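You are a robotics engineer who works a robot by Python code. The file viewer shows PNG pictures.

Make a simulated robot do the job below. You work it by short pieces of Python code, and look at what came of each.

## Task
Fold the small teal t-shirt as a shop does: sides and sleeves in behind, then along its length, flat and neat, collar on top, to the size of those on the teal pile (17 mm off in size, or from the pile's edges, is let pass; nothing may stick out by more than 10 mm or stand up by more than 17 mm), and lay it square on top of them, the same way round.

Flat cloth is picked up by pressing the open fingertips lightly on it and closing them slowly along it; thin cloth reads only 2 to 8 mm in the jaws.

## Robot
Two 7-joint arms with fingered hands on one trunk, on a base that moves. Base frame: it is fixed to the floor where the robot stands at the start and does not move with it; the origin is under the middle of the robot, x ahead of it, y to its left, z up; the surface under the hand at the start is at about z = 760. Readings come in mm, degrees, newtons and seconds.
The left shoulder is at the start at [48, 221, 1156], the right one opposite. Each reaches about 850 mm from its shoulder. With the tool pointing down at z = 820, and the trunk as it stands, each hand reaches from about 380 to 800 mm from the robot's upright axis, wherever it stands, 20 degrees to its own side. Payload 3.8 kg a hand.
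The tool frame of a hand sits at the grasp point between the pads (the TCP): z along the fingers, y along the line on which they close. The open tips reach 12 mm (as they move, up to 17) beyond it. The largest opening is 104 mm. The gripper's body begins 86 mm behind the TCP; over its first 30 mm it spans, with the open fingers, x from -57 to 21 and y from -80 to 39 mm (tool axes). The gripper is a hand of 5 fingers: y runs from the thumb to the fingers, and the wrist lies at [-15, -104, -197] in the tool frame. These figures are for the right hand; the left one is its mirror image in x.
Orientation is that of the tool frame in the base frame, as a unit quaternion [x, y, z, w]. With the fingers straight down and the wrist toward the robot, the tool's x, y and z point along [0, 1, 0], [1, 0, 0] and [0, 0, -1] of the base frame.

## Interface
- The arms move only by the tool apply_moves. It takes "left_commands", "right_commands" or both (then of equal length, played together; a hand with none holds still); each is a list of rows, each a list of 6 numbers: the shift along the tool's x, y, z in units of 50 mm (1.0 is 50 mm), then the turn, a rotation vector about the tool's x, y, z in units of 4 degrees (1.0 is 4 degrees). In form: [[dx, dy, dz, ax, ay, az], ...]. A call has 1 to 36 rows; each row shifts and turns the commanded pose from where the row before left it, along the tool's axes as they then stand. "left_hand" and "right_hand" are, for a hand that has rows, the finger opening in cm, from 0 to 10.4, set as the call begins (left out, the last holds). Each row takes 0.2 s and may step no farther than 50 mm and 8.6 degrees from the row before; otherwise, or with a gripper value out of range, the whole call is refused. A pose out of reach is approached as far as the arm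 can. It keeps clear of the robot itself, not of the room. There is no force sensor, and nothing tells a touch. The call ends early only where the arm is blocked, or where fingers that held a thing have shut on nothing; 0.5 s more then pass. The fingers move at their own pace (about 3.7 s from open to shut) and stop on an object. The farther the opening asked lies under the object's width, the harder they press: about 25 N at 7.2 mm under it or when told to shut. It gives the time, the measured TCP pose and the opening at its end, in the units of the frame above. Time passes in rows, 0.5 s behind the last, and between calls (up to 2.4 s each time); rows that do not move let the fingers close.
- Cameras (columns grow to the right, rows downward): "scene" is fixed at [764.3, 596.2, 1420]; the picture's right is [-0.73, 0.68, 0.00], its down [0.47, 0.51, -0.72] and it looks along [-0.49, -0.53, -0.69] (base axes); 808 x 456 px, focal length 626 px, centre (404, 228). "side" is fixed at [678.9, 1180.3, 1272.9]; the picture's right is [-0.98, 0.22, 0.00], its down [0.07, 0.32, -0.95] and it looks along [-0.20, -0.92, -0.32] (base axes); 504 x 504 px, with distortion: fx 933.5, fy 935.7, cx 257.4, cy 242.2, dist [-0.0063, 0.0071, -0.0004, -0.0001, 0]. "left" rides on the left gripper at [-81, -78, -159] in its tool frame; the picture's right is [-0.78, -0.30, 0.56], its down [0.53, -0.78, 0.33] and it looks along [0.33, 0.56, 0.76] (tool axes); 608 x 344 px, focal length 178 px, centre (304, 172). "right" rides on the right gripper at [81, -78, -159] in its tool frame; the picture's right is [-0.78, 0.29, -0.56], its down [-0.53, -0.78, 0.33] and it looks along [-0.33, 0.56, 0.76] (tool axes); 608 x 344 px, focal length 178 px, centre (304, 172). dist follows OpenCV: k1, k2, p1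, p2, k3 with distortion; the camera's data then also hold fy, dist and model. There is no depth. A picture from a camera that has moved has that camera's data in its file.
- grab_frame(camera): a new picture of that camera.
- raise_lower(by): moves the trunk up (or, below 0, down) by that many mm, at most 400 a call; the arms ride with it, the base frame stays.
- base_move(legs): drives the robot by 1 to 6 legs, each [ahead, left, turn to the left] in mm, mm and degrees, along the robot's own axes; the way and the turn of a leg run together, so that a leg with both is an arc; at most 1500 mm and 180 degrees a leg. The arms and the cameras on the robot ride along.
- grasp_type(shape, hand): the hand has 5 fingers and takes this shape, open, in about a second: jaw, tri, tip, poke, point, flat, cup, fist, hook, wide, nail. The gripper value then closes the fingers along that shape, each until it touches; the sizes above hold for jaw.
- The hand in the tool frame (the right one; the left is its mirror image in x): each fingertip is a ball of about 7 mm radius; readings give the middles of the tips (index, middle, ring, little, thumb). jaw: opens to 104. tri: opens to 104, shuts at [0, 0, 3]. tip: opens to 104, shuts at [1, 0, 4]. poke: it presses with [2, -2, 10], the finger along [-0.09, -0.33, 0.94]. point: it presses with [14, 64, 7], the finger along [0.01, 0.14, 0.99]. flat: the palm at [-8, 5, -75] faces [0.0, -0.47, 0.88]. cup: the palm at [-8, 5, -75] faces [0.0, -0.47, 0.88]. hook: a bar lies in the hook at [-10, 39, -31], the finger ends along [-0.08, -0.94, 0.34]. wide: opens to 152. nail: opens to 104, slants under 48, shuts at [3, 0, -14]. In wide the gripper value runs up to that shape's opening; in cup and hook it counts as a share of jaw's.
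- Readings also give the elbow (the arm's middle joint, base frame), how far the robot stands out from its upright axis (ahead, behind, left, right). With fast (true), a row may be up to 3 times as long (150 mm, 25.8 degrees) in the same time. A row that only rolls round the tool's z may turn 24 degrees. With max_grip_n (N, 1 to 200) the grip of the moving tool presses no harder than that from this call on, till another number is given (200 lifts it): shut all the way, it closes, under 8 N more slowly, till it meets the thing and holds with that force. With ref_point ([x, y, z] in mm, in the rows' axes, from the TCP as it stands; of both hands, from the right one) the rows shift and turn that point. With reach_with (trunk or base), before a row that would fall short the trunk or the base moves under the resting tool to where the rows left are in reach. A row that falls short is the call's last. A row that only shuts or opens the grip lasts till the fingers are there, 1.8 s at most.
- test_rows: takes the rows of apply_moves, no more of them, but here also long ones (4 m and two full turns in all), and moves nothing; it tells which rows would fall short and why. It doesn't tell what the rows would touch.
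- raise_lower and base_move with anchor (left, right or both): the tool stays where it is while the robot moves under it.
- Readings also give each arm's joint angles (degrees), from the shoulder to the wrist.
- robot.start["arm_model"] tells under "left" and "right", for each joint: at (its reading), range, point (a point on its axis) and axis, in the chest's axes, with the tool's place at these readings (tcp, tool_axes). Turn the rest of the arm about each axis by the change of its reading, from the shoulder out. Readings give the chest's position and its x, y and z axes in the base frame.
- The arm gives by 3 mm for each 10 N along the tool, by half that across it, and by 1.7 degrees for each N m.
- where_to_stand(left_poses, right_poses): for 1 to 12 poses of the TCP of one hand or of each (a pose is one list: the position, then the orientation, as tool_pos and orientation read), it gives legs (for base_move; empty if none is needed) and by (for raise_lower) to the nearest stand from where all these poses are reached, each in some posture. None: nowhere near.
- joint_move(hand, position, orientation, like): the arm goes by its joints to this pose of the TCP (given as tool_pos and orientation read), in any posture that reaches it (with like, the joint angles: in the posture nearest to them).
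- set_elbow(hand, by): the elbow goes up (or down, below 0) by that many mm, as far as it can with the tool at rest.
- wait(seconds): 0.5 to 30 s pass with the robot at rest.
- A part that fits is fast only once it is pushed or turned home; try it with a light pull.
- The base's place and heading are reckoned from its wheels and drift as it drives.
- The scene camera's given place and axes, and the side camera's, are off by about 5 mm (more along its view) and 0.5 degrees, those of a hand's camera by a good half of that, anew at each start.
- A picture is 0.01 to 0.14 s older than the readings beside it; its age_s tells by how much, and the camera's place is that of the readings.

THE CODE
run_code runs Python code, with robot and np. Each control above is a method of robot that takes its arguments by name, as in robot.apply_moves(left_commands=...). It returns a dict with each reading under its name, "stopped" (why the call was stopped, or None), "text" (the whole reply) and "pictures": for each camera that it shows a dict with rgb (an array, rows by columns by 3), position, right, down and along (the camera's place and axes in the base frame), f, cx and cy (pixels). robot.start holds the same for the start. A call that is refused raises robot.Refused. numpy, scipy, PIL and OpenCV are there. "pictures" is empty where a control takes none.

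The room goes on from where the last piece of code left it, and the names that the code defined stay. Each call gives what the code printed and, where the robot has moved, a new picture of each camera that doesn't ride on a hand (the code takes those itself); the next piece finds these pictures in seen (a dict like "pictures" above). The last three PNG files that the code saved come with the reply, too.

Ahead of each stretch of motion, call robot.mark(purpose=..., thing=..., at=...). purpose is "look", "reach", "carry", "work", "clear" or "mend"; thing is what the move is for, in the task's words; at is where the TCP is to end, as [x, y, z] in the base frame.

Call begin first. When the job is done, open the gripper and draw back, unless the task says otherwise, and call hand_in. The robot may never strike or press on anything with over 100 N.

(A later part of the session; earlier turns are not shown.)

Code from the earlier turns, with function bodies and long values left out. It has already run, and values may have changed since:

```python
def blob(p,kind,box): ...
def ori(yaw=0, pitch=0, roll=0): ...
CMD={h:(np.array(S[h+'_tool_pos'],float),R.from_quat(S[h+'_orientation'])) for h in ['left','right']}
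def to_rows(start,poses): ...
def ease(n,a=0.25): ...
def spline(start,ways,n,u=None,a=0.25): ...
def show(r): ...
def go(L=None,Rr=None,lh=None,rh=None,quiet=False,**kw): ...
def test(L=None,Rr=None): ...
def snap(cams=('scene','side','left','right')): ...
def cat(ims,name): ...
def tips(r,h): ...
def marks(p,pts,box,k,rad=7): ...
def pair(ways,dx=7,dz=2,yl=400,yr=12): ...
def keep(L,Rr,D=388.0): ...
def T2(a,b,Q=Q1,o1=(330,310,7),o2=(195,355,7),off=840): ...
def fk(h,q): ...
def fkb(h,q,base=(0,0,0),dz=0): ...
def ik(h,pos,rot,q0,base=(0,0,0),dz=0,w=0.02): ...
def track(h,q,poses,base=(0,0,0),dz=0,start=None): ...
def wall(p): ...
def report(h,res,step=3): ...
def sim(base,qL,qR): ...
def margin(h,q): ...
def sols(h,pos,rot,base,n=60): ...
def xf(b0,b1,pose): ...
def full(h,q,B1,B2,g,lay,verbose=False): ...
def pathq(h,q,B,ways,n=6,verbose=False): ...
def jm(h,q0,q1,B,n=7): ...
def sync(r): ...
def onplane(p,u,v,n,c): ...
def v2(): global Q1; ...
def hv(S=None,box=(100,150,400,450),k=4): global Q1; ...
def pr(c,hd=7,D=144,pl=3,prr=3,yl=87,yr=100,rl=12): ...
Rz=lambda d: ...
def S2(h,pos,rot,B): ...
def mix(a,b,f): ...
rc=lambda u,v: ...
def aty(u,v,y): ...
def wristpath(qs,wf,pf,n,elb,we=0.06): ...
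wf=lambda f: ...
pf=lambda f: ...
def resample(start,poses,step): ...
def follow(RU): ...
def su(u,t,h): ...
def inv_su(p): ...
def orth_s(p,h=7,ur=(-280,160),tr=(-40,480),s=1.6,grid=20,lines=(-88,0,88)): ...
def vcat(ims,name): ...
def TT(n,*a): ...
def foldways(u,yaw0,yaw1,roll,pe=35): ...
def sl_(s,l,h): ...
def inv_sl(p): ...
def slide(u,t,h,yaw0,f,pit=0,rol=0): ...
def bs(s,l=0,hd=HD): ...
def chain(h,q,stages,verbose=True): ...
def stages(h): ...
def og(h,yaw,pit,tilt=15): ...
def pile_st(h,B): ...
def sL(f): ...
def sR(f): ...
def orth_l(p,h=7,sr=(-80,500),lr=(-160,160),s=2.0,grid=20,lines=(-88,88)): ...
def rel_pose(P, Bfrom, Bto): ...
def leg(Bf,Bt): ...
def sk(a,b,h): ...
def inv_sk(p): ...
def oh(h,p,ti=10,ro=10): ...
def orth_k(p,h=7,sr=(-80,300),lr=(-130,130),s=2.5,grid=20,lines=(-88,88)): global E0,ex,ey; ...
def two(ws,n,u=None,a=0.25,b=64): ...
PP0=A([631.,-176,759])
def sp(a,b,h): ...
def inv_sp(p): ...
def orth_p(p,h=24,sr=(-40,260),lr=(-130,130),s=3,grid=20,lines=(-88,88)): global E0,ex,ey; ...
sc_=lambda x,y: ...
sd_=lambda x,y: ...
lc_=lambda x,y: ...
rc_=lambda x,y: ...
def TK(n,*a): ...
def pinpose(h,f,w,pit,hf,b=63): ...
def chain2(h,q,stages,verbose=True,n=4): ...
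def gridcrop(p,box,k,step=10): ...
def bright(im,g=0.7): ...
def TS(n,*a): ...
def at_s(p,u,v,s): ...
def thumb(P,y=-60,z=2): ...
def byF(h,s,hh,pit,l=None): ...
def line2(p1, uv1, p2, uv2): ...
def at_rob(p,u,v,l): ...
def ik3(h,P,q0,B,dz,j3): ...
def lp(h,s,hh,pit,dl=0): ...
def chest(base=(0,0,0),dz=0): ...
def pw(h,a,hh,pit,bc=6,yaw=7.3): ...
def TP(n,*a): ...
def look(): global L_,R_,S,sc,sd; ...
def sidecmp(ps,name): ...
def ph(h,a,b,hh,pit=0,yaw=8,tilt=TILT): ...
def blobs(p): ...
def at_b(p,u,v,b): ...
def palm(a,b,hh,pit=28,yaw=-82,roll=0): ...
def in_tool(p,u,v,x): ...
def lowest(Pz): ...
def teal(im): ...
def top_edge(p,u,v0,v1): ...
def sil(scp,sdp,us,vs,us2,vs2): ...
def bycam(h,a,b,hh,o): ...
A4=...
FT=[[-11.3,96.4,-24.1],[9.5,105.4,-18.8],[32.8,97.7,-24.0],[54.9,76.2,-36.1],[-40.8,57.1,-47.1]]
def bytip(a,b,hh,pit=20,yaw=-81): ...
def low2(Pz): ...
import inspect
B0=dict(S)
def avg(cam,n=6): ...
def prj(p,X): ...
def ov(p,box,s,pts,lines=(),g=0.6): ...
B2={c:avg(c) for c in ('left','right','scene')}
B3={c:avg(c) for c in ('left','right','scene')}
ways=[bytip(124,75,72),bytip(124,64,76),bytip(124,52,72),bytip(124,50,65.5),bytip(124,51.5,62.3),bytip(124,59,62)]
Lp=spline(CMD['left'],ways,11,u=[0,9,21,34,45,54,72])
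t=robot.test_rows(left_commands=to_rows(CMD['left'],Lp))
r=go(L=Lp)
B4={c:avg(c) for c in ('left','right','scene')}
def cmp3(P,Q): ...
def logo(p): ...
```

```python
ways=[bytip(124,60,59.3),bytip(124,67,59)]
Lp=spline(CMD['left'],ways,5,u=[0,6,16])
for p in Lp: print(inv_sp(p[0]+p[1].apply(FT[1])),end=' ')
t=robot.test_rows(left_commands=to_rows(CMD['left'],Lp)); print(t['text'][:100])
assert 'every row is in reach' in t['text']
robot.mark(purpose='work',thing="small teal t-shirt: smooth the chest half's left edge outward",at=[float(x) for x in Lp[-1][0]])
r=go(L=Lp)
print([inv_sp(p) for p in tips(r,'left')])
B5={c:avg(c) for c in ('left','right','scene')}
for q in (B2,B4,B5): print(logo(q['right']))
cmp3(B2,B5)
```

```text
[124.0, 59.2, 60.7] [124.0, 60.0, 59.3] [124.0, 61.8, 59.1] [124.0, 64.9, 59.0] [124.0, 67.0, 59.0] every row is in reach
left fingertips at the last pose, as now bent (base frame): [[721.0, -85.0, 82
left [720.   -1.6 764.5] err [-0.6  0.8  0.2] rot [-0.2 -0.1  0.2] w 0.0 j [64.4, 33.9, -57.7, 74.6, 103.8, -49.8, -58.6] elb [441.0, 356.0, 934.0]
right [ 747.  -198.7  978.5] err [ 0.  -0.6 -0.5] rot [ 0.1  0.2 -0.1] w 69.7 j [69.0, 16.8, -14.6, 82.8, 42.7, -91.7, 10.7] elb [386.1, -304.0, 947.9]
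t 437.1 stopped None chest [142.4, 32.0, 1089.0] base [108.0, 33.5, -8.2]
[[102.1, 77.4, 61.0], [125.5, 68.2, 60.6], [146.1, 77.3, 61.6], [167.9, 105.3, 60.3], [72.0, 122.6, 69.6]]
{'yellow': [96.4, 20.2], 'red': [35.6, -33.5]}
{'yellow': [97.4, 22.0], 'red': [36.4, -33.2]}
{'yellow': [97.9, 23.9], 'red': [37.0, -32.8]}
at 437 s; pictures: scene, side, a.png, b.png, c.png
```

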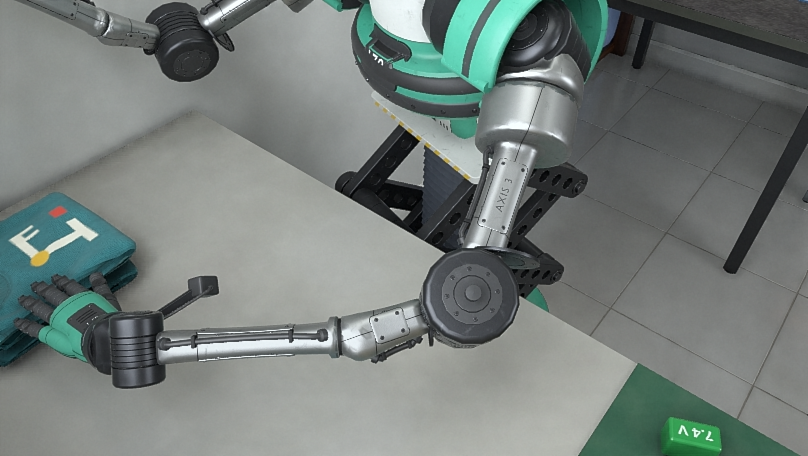

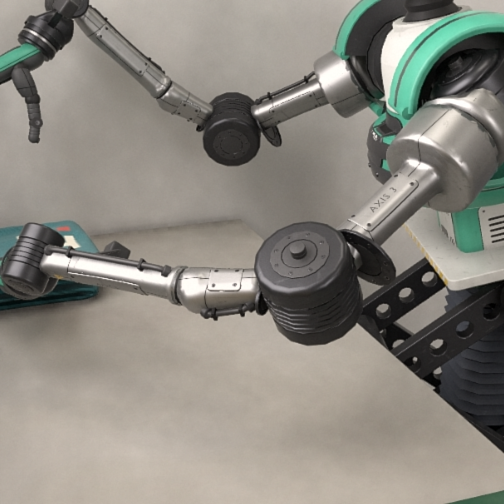

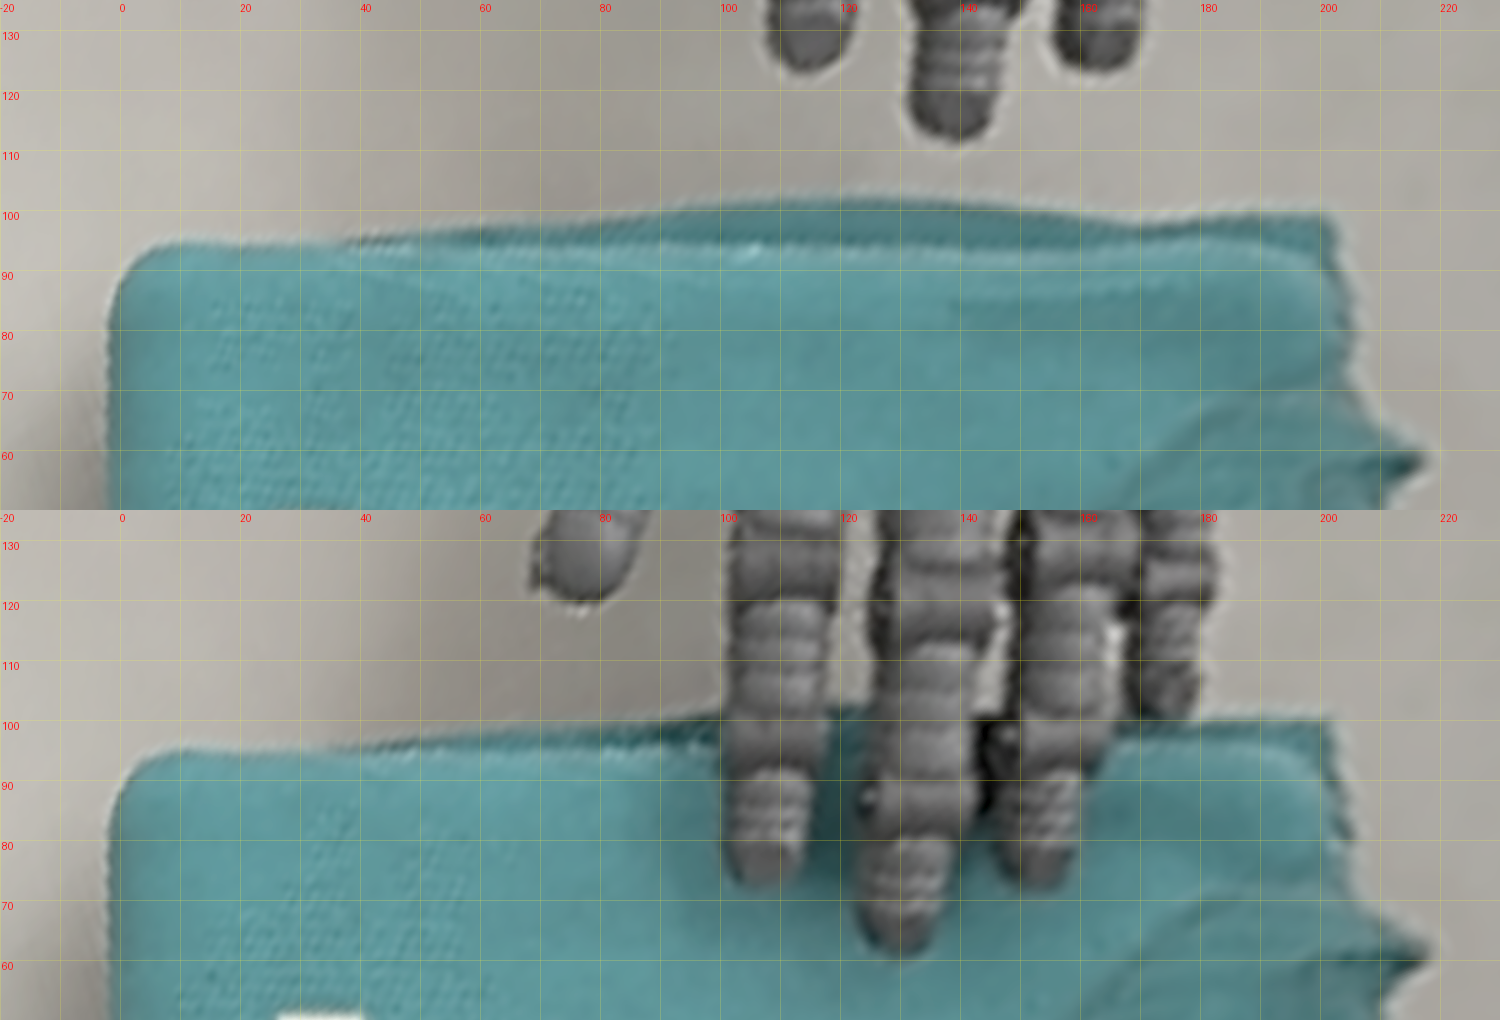

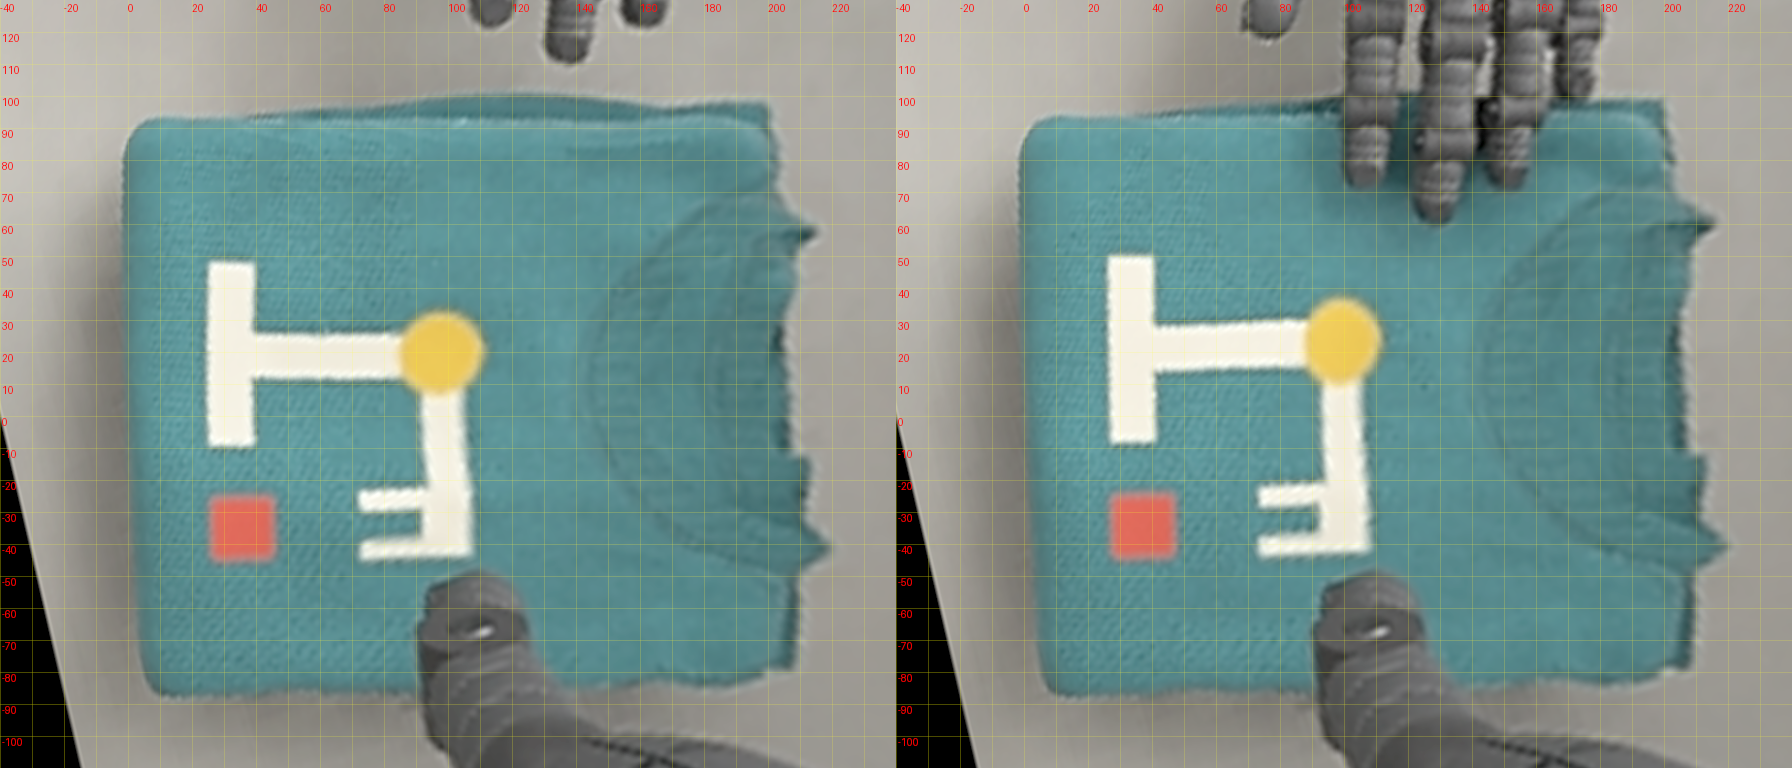

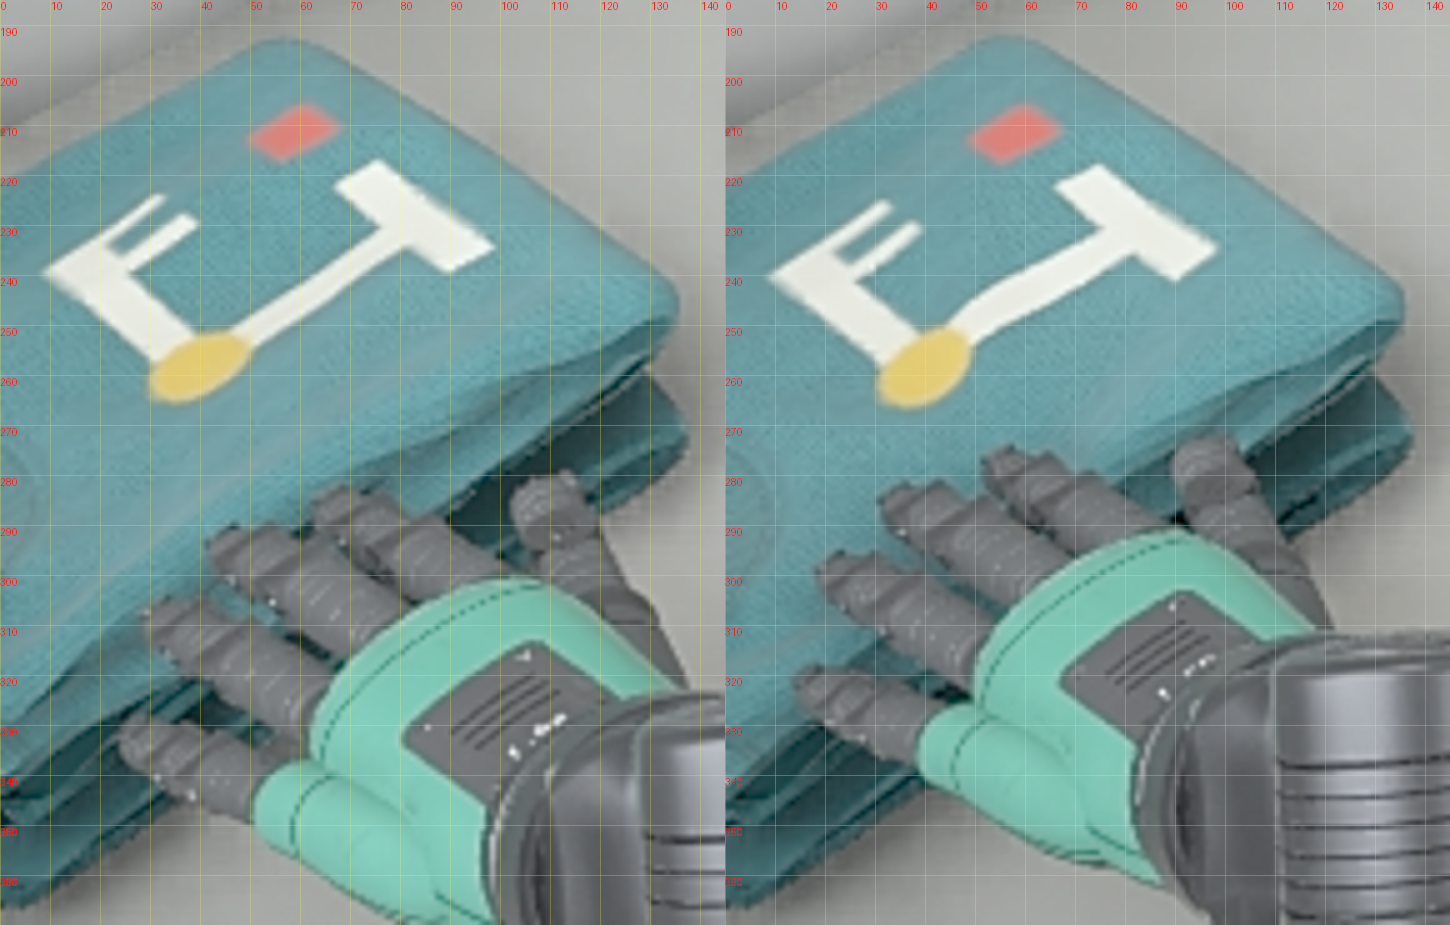

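```python
ways=[bytip(124,77,58.3)]
Lp=spline(CMD['left'],ways,4)
t=robot.test_rows(left_commands=to_rows(CMD['left'],Lp)); print(t['text'][:100])
assert 'every row is in reach' in t['text']
robot.mark(purpose='work',thing="small teal t-shirt: smooth the chest half's left edge outward",at=[float(x) for x in Lp[-1][0]])
r=go(L=Lp)
print([inv_sp(p) for p in tips(r,'left')])
B6={c:avg(c) for c in ('left','right','scene')}
for q in (B2,B5,B6): print(logo(q['right']))
cmp3(B2,B6)
```

```text
every row is in reach
left fingertips at the last pose, as now bent (base frame): [[720.0, -76.0, 81
left [718.8   8.2 763.3] err [-0.4  0.7 -0.3] rot [-0.2 -0.1  0.2] w 0.0 j [63.6, 35.2, -57.1, 75.4, 104.4, -50.3, -59.4] elb [436.8, 363.0, 933.9]
right [ 747.  -198.6  978.6] err [ 0.  -0.5 -0.4] rot [ 0.1  0.2 -0.1] w 69.7 j [69.0, 16.8, -14.6, 82.8, 42.7, -91.7, 10.7] elb [386.1, -304.0, 947.9]
t 438.6 stopped None chest [142.3, 32.0, 1089.0] base [108.0, 33.5, -8.2]
[[101.9, 86.9, 62.0], [125.7, 78.1, 59.4], [146.3, 87.2, 60.4], [168.1, 115.1, 59.1], [72.2, 132.5, 68.4]]
{'yellow': [96.4, 20.2], 'red': [35.6, -33.5]}
{'yellow': [97.9, 23.9], 'red': [37.0, -32.8]}
{'yellow': [99.6, 32.2], 'red': [42.1, -27.5]}
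at 439 s; pictures: scene, side, a.png, b.png, c.png
```

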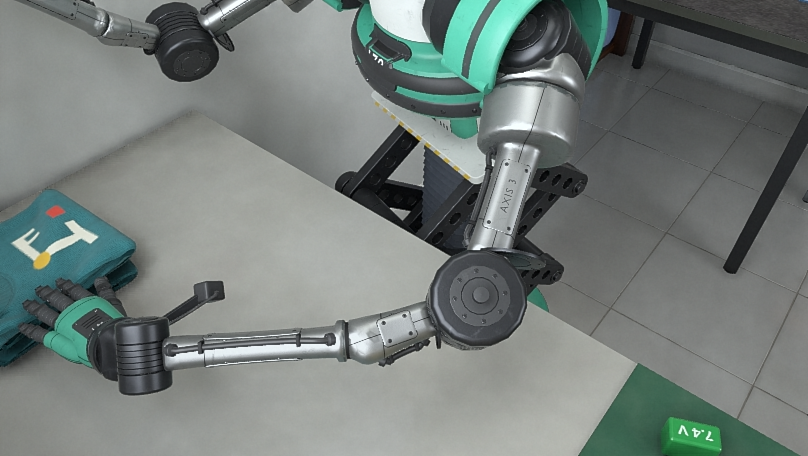

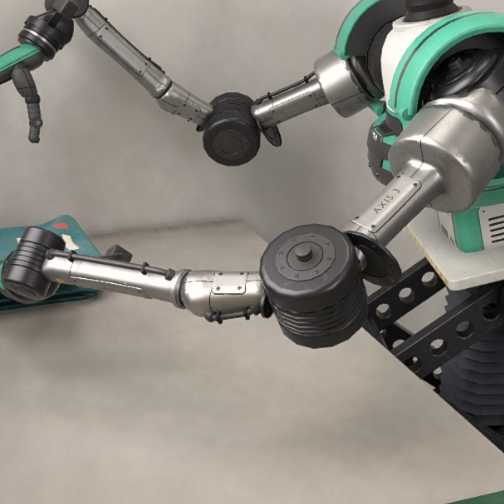

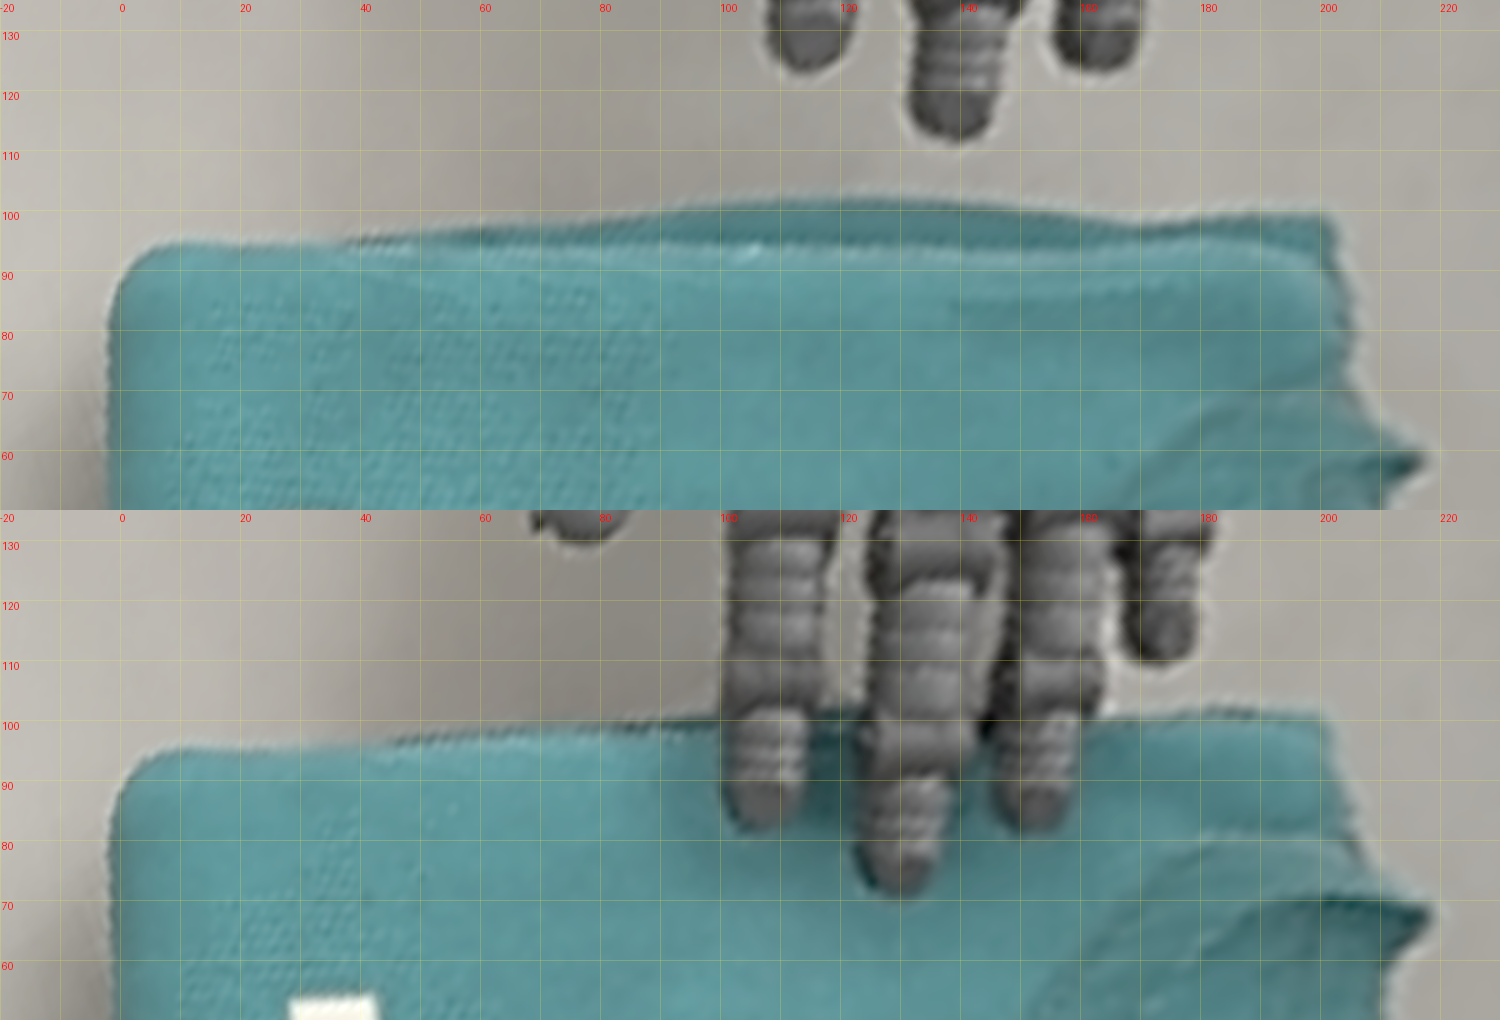

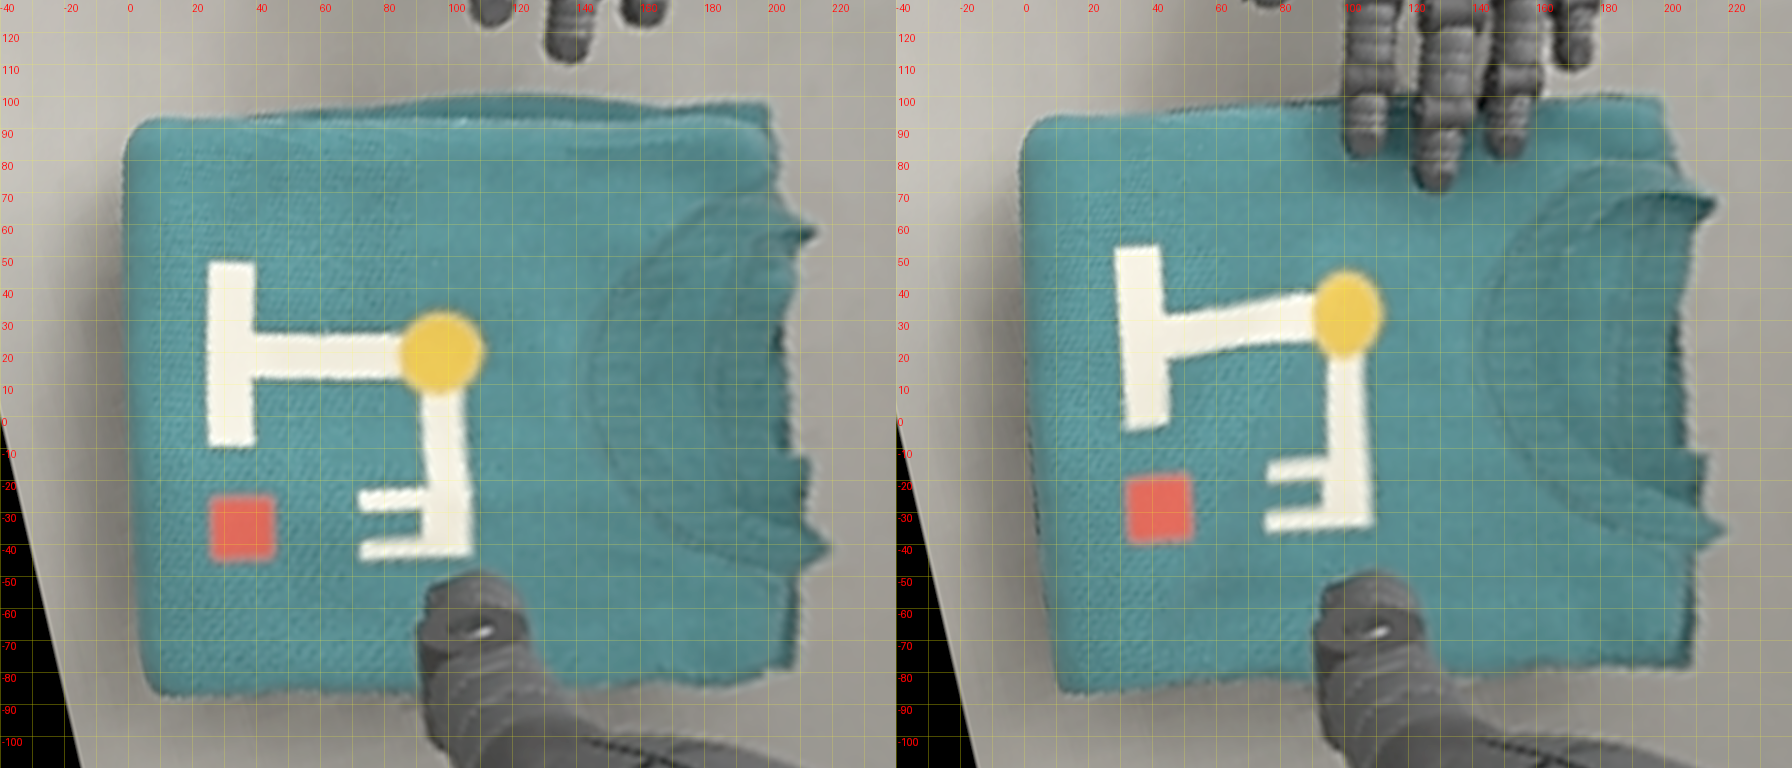

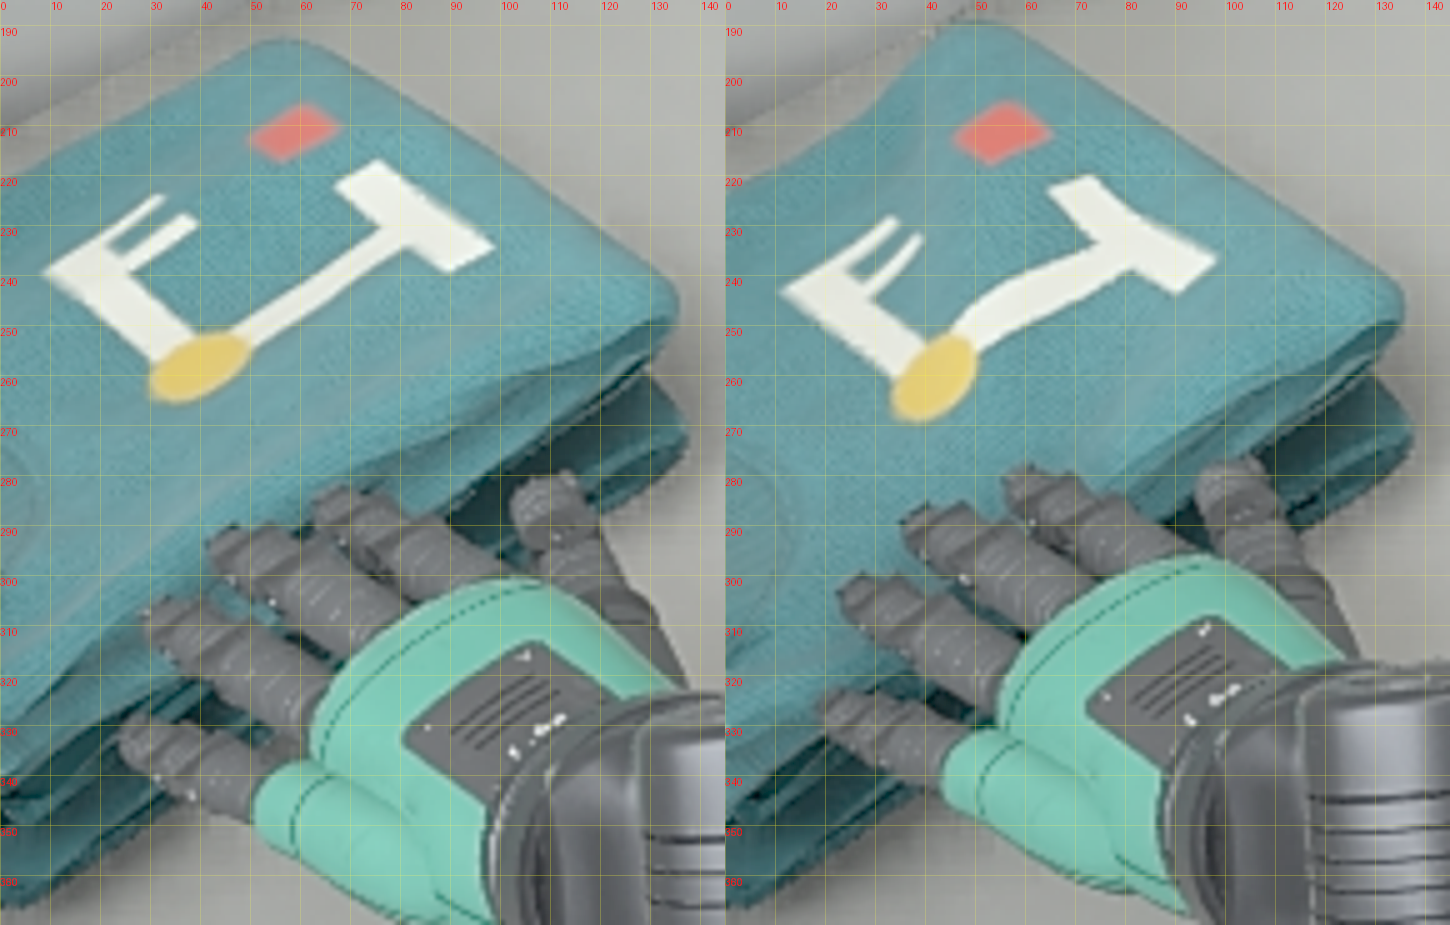

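```python
ways=[bytip(124,75,59.5),bytip(124,75,70),bytip(124,84,84),bytip(124,112,96)]
Lp=spline(CMD['left'],ways,9,u=[0,10,26,42,68])
t=robot.test_rows(left_commands=to_rows(CMD['left'],Lp)); print(t['text'][:100])
assert 'every row is in reach' in t['text']
robot.mark(purpose='clear',thing="small teal t-shirt",at=[float(x) for x in Lp[-1][0]])
r=go(L=Lp)
print([inv_sp(p) for p in tips(r,'left')])
B7={c:avg(c) for c in ('left','right','scene','side')}
for q in (B2,B6,B7): print(logo(q['right']))
cmp3(B2,B7)
```

```text
every row is in reach
left fingertips at the last pose, as now bent (base frame): [[715.0, -41.0, 85
left [713.9  42.5 800.8] err [-0.4  0.3 -0.5] rot [-0.1  0.   0.3] w 0.0 j [64.8, 42.1, -55.6, 81.7, 107.0, -52.9, -56.9] elb [428.9, 394.1, 951.0]
right [ 747.  -198.6  978.6] err [ 0.  -0.5 -0.4] rot [ 0.1  0.2 -0.1] w 69.7 j [69.0, 16.8, -14.6, 82.7, 42.7, -91.7, 10.7] elb [386.1, -304.0, 947.9]
t 441.1 stopped None chest [142.3, 32.1, 1089.2] base [108.0, 33.5, -8.2]
[[103.7, 123.0, 93.5], [125.9, 112.6, 96.6], [146.4, 121.8, 97.6], [167.5, 148.5, 98.1], [72.3, 166.9, 106.0]]
{'yellow': [96.4, 20.2], 'red': [35.6, -33.5]}
{'yellow': [99.6, 32.2], 'red': [42.1, -27.5]}
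{'yellow': [97.1, 27.1], 'red': [38.6, -30.5]}
at 441 s; pictures: scene, side, a.png, b.png, c.png
```

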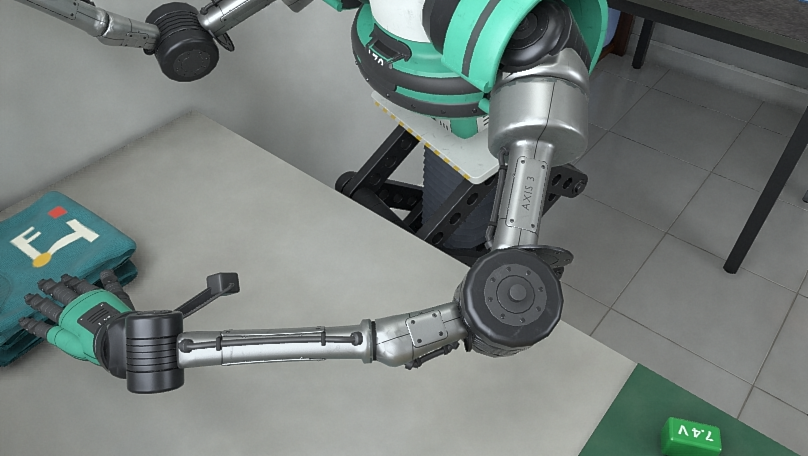

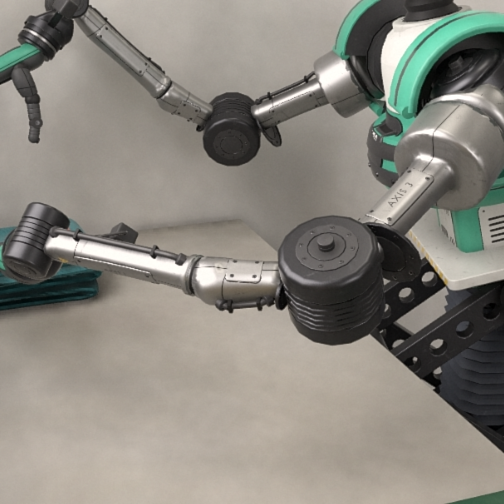

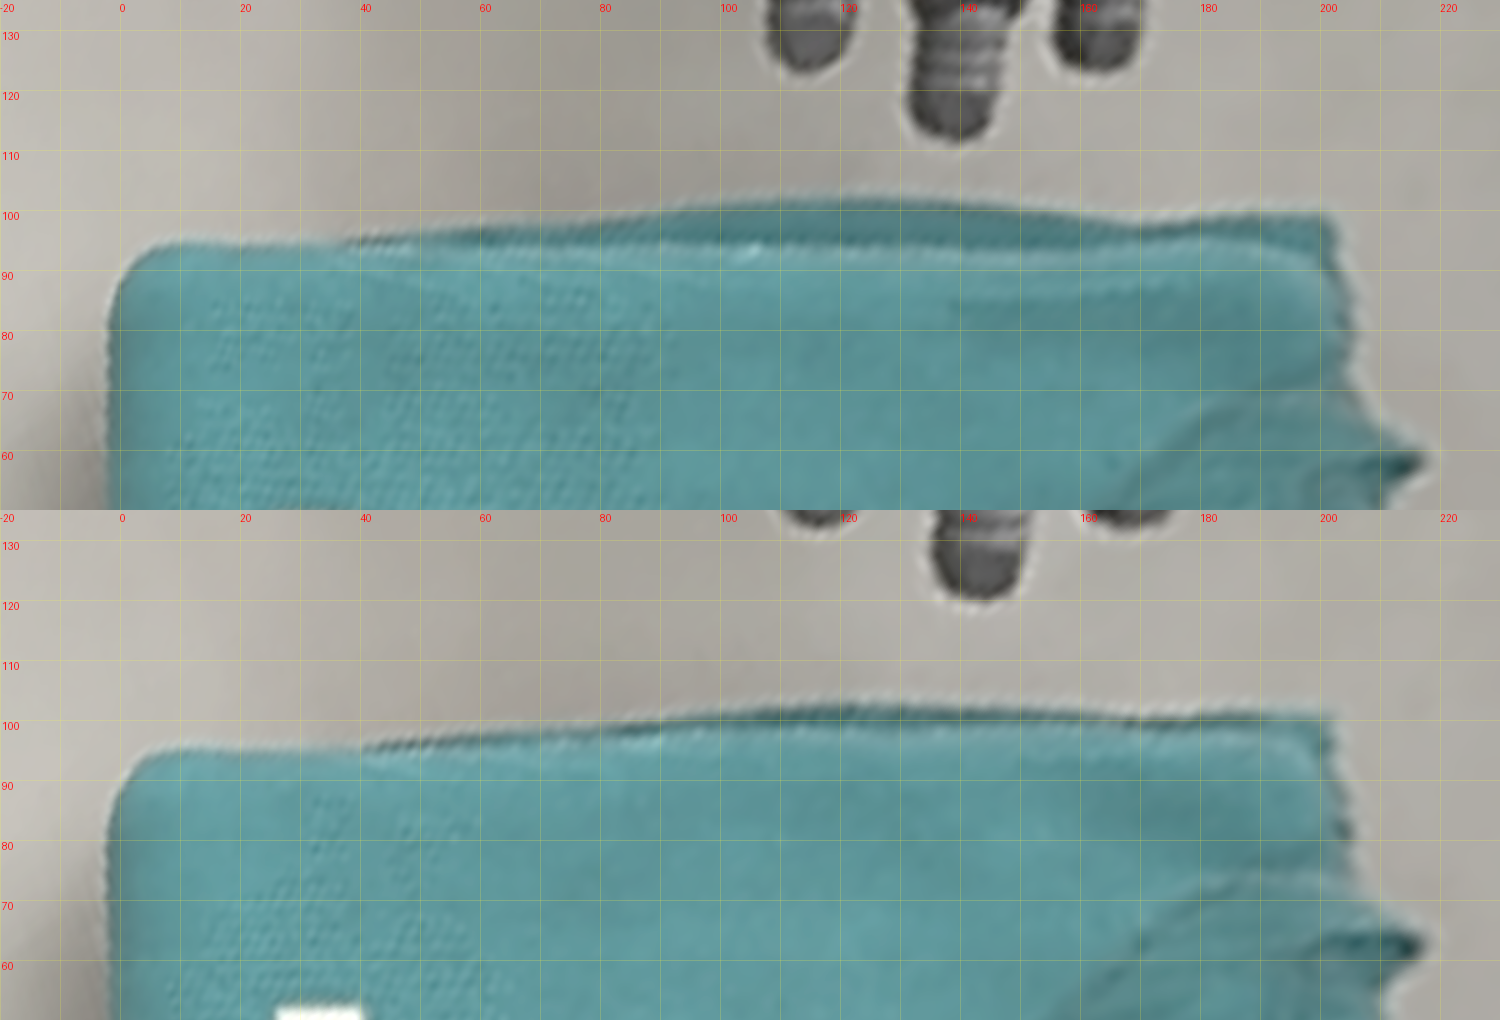

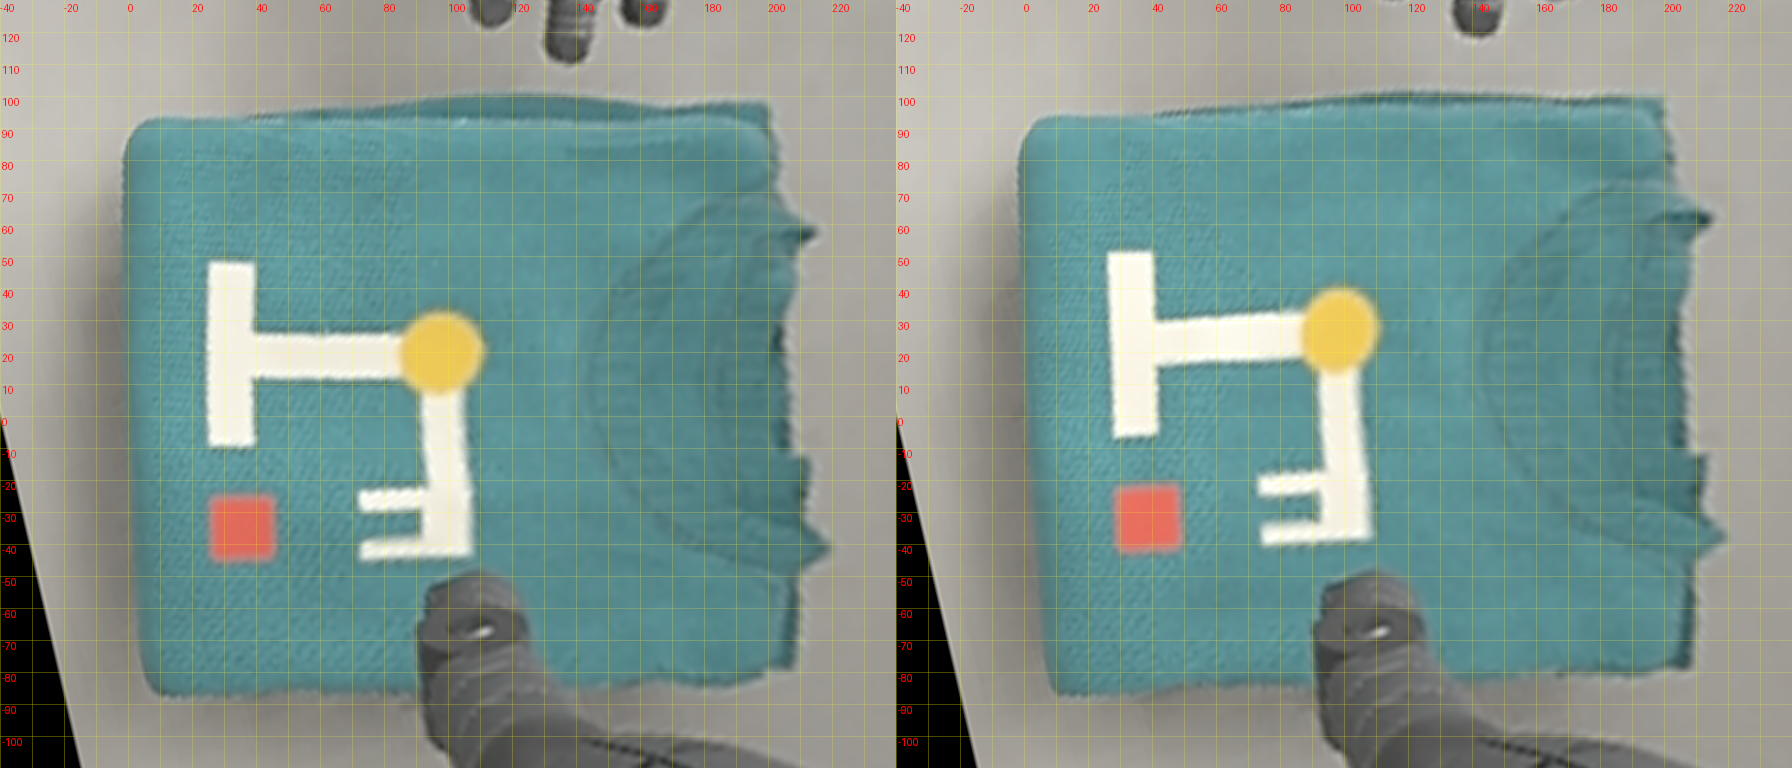

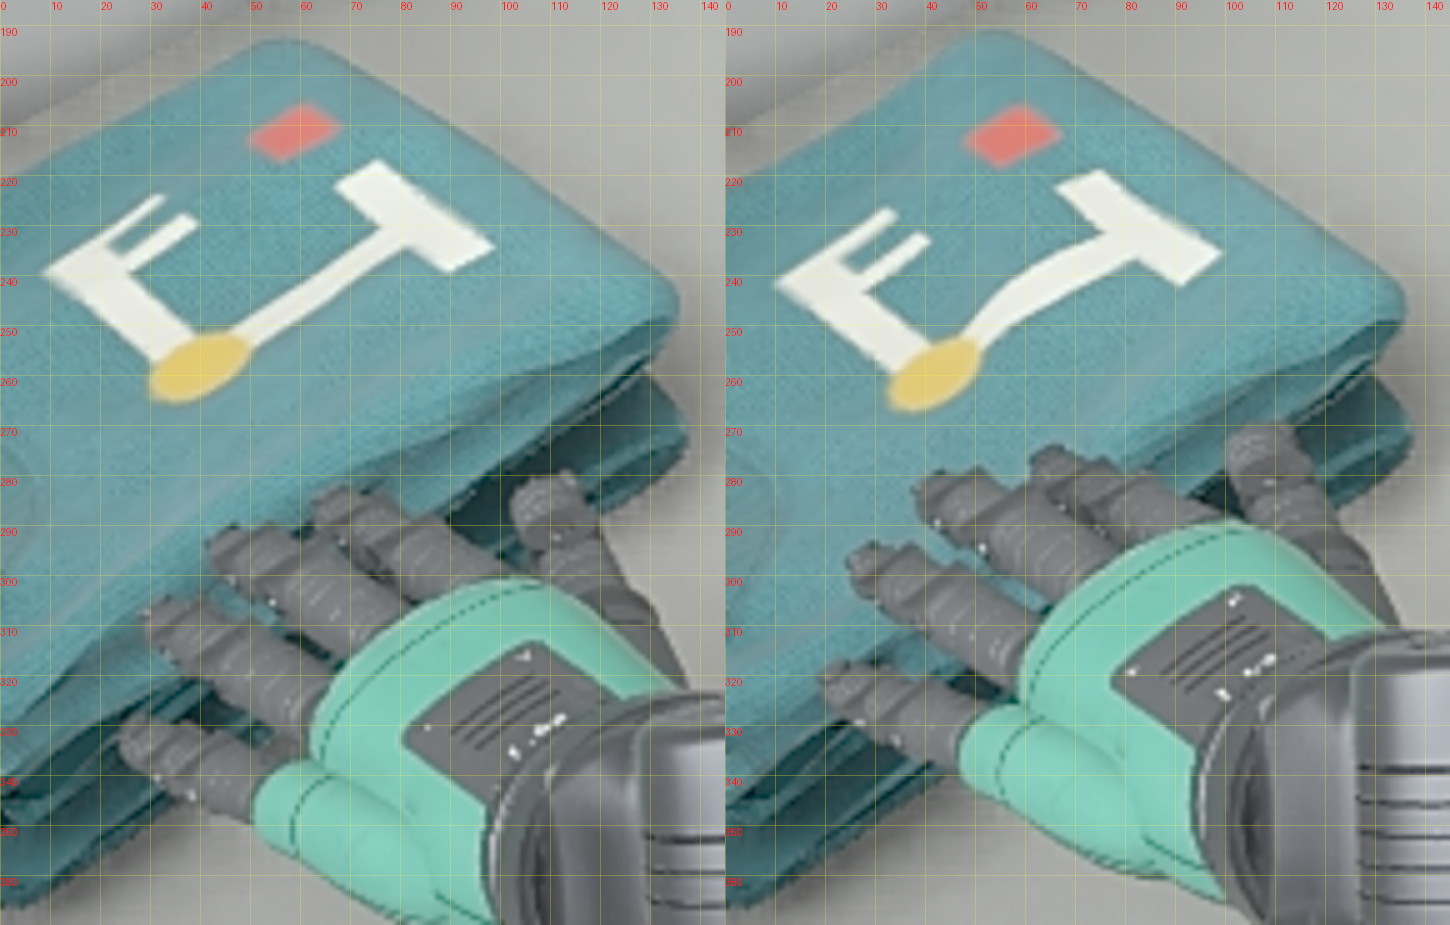

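```python
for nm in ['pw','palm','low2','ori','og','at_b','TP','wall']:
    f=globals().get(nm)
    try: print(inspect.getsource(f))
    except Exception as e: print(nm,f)
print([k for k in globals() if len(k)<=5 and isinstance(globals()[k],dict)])
cat([bright(gridcrop(p,(240,40,390,190),6),0.6) for p in (B2['left'],B7['left'])],'/tmp/a.png')
sidecmp([A4['side'],B0['side']],'/tmp/b.png')
```

```text
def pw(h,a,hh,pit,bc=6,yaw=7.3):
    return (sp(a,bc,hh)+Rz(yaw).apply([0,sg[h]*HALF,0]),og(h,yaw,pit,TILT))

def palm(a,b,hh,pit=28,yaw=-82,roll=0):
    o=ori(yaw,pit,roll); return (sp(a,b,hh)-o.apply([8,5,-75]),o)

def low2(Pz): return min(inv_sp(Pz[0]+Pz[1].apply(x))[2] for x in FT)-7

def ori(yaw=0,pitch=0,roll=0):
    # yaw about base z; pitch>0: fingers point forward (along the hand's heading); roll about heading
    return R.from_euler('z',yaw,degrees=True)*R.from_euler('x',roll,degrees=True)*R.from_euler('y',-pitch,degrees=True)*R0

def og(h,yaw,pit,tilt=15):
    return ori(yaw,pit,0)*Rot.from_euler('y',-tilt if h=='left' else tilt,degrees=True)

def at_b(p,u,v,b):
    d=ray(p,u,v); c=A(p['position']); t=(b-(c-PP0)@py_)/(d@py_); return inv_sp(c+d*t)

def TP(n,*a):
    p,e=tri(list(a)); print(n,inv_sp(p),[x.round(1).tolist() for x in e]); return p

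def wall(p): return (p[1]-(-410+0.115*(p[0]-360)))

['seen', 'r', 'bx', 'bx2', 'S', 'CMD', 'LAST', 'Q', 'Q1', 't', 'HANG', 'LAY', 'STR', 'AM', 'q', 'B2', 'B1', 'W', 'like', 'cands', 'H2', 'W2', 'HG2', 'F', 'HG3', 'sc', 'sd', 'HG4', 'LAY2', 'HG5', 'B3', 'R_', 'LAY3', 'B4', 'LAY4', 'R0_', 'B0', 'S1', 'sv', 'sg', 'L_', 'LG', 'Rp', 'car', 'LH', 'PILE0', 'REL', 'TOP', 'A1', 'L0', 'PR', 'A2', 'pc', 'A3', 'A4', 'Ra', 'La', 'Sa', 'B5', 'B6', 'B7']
at 441 s; pictures: a.png, b.png
```

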